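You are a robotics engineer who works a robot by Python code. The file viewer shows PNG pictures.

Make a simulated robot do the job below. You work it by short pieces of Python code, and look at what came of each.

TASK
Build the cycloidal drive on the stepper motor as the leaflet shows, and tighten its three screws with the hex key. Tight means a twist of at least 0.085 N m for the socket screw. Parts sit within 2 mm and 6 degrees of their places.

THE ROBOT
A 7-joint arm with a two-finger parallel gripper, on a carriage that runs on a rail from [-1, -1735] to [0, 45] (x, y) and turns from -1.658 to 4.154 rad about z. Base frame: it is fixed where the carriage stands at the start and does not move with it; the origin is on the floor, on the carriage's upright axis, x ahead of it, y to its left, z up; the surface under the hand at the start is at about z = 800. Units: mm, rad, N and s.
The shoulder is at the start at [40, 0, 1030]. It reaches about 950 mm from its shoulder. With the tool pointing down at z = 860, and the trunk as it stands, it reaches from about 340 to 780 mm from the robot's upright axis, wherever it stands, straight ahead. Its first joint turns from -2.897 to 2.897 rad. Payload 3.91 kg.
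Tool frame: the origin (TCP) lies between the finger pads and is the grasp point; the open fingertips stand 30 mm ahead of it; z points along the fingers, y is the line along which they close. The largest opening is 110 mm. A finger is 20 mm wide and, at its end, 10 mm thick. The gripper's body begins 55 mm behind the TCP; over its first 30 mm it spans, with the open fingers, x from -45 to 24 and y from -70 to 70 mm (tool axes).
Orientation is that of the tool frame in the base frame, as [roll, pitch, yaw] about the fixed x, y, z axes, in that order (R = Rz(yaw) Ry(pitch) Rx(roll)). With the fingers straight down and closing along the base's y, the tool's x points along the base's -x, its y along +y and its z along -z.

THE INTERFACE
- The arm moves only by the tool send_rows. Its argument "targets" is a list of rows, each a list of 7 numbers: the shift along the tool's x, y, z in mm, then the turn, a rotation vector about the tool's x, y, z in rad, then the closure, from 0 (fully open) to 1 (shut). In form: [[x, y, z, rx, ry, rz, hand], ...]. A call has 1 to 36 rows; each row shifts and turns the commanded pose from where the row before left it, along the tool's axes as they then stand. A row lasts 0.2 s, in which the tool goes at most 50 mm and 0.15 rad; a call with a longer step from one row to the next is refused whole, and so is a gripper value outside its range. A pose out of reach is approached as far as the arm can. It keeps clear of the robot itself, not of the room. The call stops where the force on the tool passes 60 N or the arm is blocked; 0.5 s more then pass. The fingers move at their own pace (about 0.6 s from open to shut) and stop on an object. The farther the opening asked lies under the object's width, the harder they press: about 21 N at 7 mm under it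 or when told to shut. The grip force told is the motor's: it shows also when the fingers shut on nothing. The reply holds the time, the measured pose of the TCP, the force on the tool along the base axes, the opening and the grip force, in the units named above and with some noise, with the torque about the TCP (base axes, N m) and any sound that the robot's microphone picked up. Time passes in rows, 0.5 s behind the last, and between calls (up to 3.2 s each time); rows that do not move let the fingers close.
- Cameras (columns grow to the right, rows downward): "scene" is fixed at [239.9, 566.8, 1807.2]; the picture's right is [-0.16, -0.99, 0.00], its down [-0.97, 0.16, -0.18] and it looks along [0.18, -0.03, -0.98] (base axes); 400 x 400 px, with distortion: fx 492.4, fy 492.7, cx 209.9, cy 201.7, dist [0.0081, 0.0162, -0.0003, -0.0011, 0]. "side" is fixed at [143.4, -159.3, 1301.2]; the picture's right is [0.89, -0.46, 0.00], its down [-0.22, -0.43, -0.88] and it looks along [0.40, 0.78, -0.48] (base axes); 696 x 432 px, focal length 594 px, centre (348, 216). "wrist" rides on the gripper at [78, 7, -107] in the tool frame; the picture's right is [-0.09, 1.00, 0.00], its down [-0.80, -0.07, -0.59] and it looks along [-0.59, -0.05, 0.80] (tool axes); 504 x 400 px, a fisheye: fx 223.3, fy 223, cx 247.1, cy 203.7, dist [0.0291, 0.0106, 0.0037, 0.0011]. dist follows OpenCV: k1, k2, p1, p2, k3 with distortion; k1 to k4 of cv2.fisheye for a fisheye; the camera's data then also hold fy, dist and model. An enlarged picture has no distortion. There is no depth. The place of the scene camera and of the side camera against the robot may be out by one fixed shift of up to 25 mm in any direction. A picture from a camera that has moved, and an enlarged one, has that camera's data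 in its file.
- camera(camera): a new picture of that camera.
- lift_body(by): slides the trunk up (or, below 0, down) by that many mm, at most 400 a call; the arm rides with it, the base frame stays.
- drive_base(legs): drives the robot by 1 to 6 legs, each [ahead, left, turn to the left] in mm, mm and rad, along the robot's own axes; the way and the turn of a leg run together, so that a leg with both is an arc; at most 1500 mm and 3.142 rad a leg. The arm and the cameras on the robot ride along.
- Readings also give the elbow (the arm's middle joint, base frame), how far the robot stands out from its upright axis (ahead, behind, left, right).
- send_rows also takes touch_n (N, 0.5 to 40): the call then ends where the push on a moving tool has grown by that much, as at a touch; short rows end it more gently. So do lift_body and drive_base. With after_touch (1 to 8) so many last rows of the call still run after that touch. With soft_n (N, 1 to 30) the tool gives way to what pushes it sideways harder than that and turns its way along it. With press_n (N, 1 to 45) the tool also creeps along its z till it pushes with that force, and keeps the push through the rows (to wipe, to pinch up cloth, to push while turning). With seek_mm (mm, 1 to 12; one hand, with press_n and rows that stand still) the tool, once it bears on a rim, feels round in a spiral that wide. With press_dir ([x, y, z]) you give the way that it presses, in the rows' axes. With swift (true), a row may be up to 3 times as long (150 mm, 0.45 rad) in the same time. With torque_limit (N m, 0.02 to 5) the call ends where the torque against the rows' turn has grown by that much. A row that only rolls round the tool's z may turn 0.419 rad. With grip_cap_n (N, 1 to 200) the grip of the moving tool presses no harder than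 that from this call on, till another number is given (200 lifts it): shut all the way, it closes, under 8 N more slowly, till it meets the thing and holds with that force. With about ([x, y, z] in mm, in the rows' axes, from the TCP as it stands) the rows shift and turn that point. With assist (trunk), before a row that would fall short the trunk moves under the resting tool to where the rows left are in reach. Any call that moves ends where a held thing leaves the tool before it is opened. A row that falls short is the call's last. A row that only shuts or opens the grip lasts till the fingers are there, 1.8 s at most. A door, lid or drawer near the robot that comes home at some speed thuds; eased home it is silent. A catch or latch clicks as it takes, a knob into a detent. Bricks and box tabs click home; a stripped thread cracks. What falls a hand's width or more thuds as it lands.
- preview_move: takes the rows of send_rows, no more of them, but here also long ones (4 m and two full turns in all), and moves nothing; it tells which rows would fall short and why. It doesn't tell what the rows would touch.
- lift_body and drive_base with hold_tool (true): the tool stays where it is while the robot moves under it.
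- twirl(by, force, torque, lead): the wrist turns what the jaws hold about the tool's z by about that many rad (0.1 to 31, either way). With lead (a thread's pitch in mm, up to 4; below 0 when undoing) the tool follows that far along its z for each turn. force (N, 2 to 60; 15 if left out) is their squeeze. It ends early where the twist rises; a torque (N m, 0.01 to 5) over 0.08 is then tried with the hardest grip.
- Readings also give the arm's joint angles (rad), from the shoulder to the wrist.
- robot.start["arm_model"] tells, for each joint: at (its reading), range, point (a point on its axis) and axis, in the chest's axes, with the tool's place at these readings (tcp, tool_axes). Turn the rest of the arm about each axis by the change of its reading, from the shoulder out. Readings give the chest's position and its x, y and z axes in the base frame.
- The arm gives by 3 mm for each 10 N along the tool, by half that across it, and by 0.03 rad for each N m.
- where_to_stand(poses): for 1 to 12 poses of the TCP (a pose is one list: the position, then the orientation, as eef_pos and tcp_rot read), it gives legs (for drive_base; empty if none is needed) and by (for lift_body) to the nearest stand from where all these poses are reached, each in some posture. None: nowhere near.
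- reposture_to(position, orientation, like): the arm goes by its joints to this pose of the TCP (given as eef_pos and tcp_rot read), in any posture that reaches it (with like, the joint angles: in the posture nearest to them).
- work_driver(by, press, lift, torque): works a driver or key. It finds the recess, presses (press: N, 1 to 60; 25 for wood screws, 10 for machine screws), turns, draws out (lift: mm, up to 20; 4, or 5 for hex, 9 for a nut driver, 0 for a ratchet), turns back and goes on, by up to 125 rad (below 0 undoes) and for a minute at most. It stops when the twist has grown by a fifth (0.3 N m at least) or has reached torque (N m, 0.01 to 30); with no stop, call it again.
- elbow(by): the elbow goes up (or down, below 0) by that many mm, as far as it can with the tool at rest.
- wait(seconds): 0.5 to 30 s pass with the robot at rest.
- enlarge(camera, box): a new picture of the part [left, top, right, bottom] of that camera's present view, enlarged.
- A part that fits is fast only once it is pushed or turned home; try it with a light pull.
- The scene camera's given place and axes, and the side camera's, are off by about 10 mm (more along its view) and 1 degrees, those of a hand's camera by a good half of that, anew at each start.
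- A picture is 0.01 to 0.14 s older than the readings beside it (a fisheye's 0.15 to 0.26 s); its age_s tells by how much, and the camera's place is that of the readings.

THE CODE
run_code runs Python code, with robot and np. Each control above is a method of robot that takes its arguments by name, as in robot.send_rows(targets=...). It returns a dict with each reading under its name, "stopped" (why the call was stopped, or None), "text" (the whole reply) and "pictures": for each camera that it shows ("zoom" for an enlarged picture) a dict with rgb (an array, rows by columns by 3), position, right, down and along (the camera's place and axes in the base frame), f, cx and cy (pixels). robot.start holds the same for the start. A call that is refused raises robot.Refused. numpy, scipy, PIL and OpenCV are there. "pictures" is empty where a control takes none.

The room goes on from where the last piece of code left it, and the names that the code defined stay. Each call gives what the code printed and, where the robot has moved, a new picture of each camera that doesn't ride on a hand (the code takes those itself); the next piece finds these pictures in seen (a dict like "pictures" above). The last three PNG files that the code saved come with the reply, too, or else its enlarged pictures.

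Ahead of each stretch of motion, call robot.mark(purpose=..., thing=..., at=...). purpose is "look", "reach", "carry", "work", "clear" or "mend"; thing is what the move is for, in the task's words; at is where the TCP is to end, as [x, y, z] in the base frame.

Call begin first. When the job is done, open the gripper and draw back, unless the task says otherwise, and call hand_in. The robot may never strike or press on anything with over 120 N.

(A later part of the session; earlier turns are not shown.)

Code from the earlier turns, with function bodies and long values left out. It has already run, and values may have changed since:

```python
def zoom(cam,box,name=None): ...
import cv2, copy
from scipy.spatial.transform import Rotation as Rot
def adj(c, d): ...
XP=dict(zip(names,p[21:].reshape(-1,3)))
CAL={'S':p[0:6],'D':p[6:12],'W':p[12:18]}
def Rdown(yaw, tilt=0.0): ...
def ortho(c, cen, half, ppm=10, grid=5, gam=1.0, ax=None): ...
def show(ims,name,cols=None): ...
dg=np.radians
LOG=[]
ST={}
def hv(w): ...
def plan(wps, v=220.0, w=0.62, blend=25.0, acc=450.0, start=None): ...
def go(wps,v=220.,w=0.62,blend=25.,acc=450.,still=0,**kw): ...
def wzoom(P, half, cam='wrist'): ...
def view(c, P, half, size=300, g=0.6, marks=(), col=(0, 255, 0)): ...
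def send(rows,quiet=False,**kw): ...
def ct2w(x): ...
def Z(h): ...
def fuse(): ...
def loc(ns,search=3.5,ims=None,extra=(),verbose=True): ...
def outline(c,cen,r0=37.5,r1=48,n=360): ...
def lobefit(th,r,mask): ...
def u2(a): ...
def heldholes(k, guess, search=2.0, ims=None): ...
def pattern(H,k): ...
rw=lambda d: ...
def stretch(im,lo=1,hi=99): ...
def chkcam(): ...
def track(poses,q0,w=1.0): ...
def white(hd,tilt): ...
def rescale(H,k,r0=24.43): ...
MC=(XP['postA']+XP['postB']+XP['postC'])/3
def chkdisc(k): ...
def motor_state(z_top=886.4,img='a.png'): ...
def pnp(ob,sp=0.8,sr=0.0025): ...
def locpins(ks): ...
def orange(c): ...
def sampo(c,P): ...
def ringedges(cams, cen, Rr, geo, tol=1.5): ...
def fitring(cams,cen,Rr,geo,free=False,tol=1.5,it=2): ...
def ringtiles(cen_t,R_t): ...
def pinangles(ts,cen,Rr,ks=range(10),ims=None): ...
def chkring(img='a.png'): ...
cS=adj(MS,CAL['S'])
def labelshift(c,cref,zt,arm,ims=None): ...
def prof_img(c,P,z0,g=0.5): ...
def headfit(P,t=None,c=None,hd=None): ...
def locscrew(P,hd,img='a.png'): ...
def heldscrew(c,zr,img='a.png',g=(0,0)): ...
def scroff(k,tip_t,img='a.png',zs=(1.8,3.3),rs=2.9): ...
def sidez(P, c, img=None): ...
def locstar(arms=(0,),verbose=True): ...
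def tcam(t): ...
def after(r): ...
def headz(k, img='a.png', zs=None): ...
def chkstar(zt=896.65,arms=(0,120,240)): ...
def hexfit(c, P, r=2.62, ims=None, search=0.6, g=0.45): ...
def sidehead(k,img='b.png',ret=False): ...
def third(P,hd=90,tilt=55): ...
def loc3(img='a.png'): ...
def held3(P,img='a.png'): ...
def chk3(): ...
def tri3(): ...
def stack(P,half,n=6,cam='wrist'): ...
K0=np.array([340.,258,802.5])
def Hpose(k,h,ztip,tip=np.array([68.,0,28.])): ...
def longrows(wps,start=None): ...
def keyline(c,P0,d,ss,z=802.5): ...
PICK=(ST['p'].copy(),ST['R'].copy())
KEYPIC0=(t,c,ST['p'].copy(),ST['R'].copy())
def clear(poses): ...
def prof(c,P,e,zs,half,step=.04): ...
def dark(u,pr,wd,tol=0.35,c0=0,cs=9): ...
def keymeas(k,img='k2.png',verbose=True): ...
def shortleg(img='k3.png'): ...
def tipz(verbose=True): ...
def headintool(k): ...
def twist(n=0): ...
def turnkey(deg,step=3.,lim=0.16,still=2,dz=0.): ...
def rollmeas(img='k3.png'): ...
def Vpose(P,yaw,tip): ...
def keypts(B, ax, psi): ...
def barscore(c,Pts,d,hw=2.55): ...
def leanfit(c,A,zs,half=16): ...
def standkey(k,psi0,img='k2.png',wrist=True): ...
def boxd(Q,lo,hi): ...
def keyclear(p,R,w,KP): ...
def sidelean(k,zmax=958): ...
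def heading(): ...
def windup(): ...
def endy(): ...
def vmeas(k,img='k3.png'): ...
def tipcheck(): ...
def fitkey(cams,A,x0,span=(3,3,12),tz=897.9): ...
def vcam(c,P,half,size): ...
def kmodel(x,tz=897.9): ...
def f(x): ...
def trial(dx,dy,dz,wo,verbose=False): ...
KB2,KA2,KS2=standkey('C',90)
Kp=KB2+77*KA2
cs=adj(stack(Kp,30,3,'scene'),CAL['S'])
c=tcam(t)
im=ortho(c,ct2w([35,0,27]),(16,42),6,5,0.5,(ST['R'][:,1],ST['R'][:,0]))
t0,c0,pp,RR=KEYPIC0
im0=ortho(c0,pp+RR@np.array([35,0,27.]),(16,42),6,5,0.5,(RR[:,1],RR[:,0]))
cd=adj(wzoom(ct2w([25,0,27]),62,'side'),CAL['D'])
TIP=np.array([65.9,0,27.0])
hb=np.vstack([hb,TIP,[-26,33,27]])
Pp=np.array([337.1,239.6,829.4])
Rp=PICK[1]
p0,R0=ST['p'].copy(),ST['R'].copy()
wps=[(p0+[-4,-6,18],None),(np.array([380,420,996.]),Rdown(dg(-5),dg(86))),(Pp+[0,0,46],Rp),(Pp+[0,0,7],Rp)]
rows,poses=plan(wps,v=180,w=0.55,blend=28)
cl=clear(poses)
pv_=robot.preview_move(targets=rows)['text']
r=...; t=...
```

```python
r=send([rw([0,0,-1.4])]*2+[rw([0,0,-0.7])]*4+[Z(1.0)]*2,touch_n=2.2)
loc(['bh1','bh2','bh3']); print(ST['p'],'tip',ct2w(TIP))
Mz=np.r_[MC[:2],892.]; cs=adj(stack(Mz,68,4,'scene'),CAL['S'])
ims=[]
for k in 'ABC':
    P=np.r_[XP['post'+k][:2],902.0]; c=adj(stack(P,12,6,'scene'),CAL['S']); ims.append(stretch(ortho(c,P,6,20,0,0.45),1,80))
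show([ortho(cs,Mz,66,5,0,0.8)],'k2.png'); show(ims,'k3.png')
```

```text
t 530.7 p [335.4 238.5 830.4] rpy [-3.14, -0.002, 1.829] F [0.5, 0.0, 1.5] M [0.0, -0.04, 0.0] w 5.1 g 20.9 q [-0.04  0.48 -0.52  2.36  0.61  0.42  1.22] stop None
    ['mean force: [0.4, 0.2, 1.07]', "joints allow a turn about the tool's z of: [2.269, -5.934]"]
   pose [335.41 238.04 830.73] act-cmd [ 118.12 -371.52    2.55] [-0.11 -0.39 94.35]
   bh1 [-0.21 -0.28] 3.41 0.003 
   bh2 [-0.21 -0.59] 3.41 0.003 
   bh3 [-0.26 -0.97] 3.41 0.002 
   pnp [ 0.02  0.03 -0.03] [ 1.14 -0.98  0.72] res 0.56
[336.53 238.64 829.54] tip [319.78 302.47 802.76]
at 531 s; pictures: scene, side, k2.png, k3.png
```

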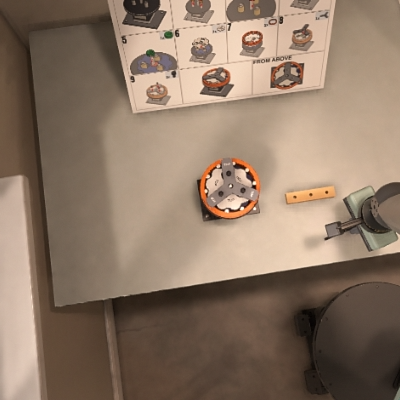

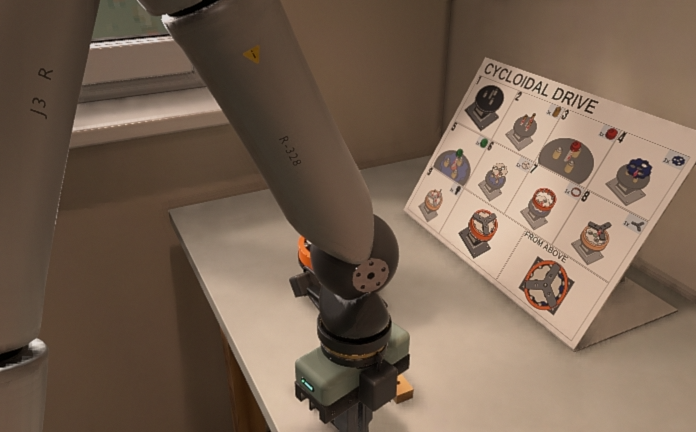

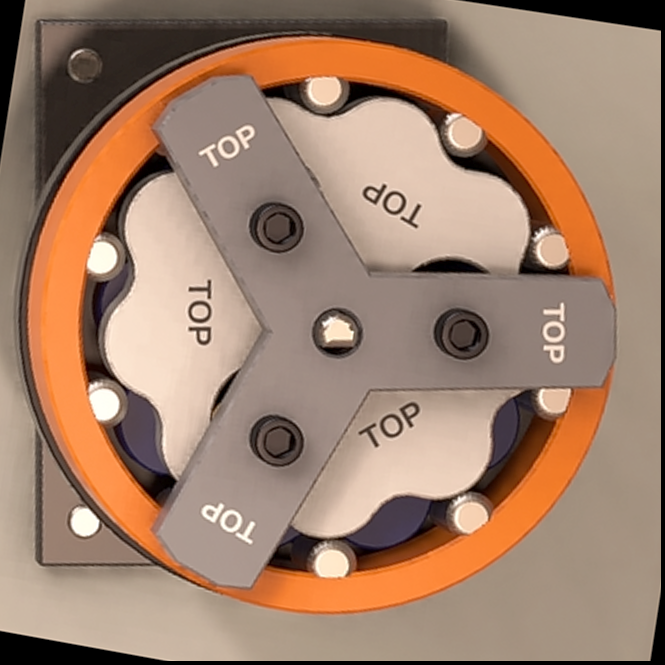

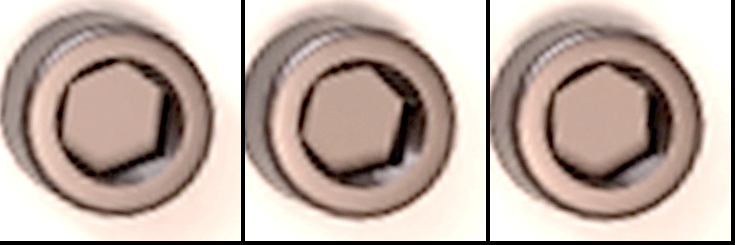

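```python
p0=ST['p'].copy(); pe=p0+[25,-45,150]
robot.mark(purpose='clear',thing='hex key',at=[float(a) for a in pe])
r=send([Z(hv(14)),Z(hv(22))])
r=go([(ST['p']+[0,0,35],None,hv(22)),(pe,None,hv(80))],v=200,blend=25,still=1)
zs=adj(stack(K0,62,2,'scene'),CAL['S'])
cw=tcam(wzoom(K0,70))
show([ortho(cS,K0,60,3.5,10,0.7),ortho(zs,K0,60,3.5,10,0.7),ortho(cw,K0,60,3.5,10,0.7)],'k2.png')
zd=adj(stack(np.r_[MC[:2],870],85,2,'side'),CAL['D']); show([view(zd,np.r_[MC[:2],870],75,600,0.7)],'k3.png')
```

```text
t 531.7 p [335.1 237.1 828.9] rpy [-3.14, -0.002, 1.829] F [-0.5, 0.3, 1.0] M [-0.01, 0.0, 0.02] w 22.0 g 0.0 q [-0.04  0.48 -0.52  2.36  0.61  0.42  1.22] stop None
    ['mean force: [-0.12, 0.01, 0.94]', "joints allow a turn about the tool's z of: [2.269, -5.934]"]
   pose [335.91 236.58 829.71] act-cmd [ 118.62 -372.98    1.54] [-0.21 -0.27 94.36]
t 533.5 p [360.  193.6 980.6] rpy [-3.141, -0.002, 1.829] F [0.1, -0.2, -0.4] M [-0.01, -0.01, -0.05] w 80.2 g 0.1 q [-0.25  0.12 -0.87  2.25  0.13  0.81  1.52] stop None
    ["joints allow a turn about the tool's z of: [2.443, -4.538]"]
   pose [360.14 192.18 979.64] act-cmd [ 187.55 -394.32    1.74] [-0.21 -0.51 94.4 ]
   err [-1.39 -1.46  0.1 ]
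at 534 s; pictures: scene, side, k2.png, k3.png
```

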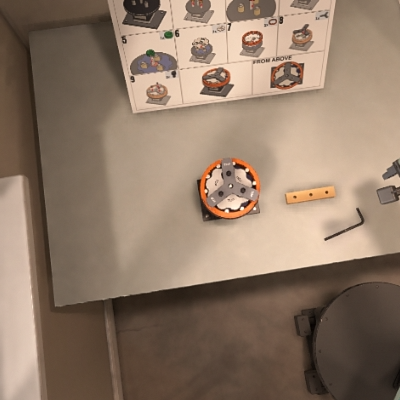

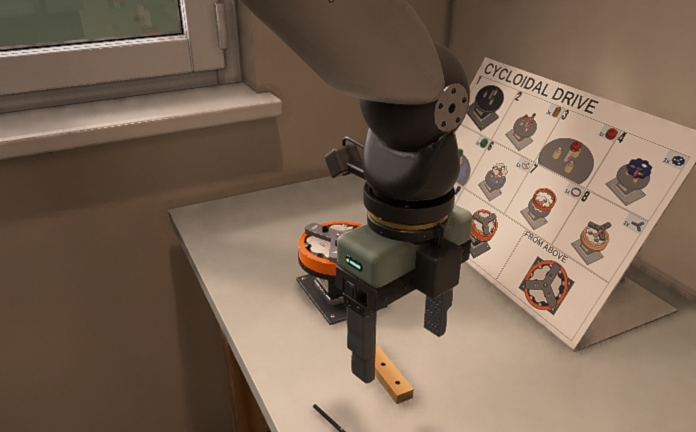

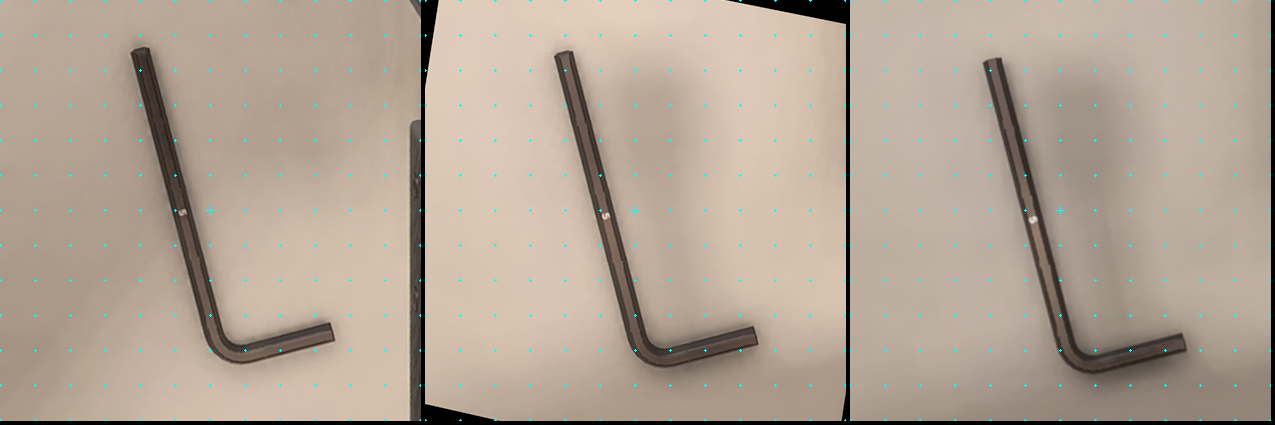

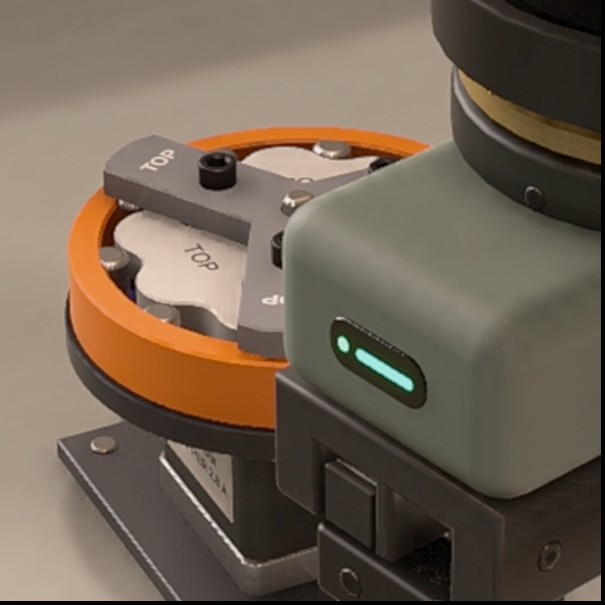

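```python
z1=zoom('scene',[195,55,325,105]); z2=zoom('scene',[268,58,312,96]); z3=zoom('scene',[192,150,270,228])
Bk=np.array([416.,315.4,813.2]); zs=adj(wzoom(Bk,66,'scene'),CAL['S'])
f=lambda im,h:cv2.resize(im,(int(im.shape[1]*h/im.shape[0]),h))
cv2.imwrite('k2.png',np.hstack([f(z2['rgb'],400),f(z3['rgb'],400)])[:,:,::-1])
cv2.imwrite('k3.png',np.hstack([ortho(cS,Bk,(25,60),3.3,10,0.8),ortho(zs,Bk,(25,60),3.3,10,0.8)])[:,:,::-1])
print([l.get('sound') for l in LOG if 'sound' in l], [x for l in LOG[-60:] for x in l['text'].split('\n') if 'crack' in x or 'thud' in x or 'heard' in x or 'sound' in x])
```

```text
[] []
at 534 s; pictures: k2.png, k3.png
```

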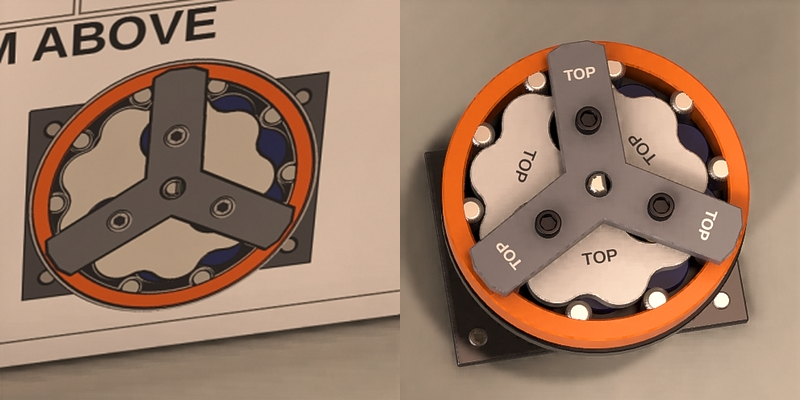

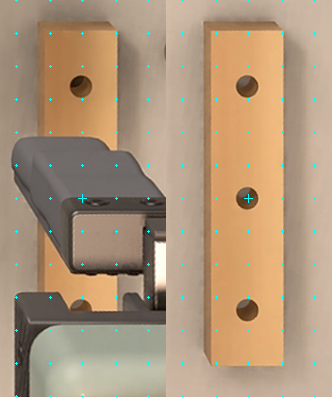

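Request:
hand_in()

```text
Handed in.
```

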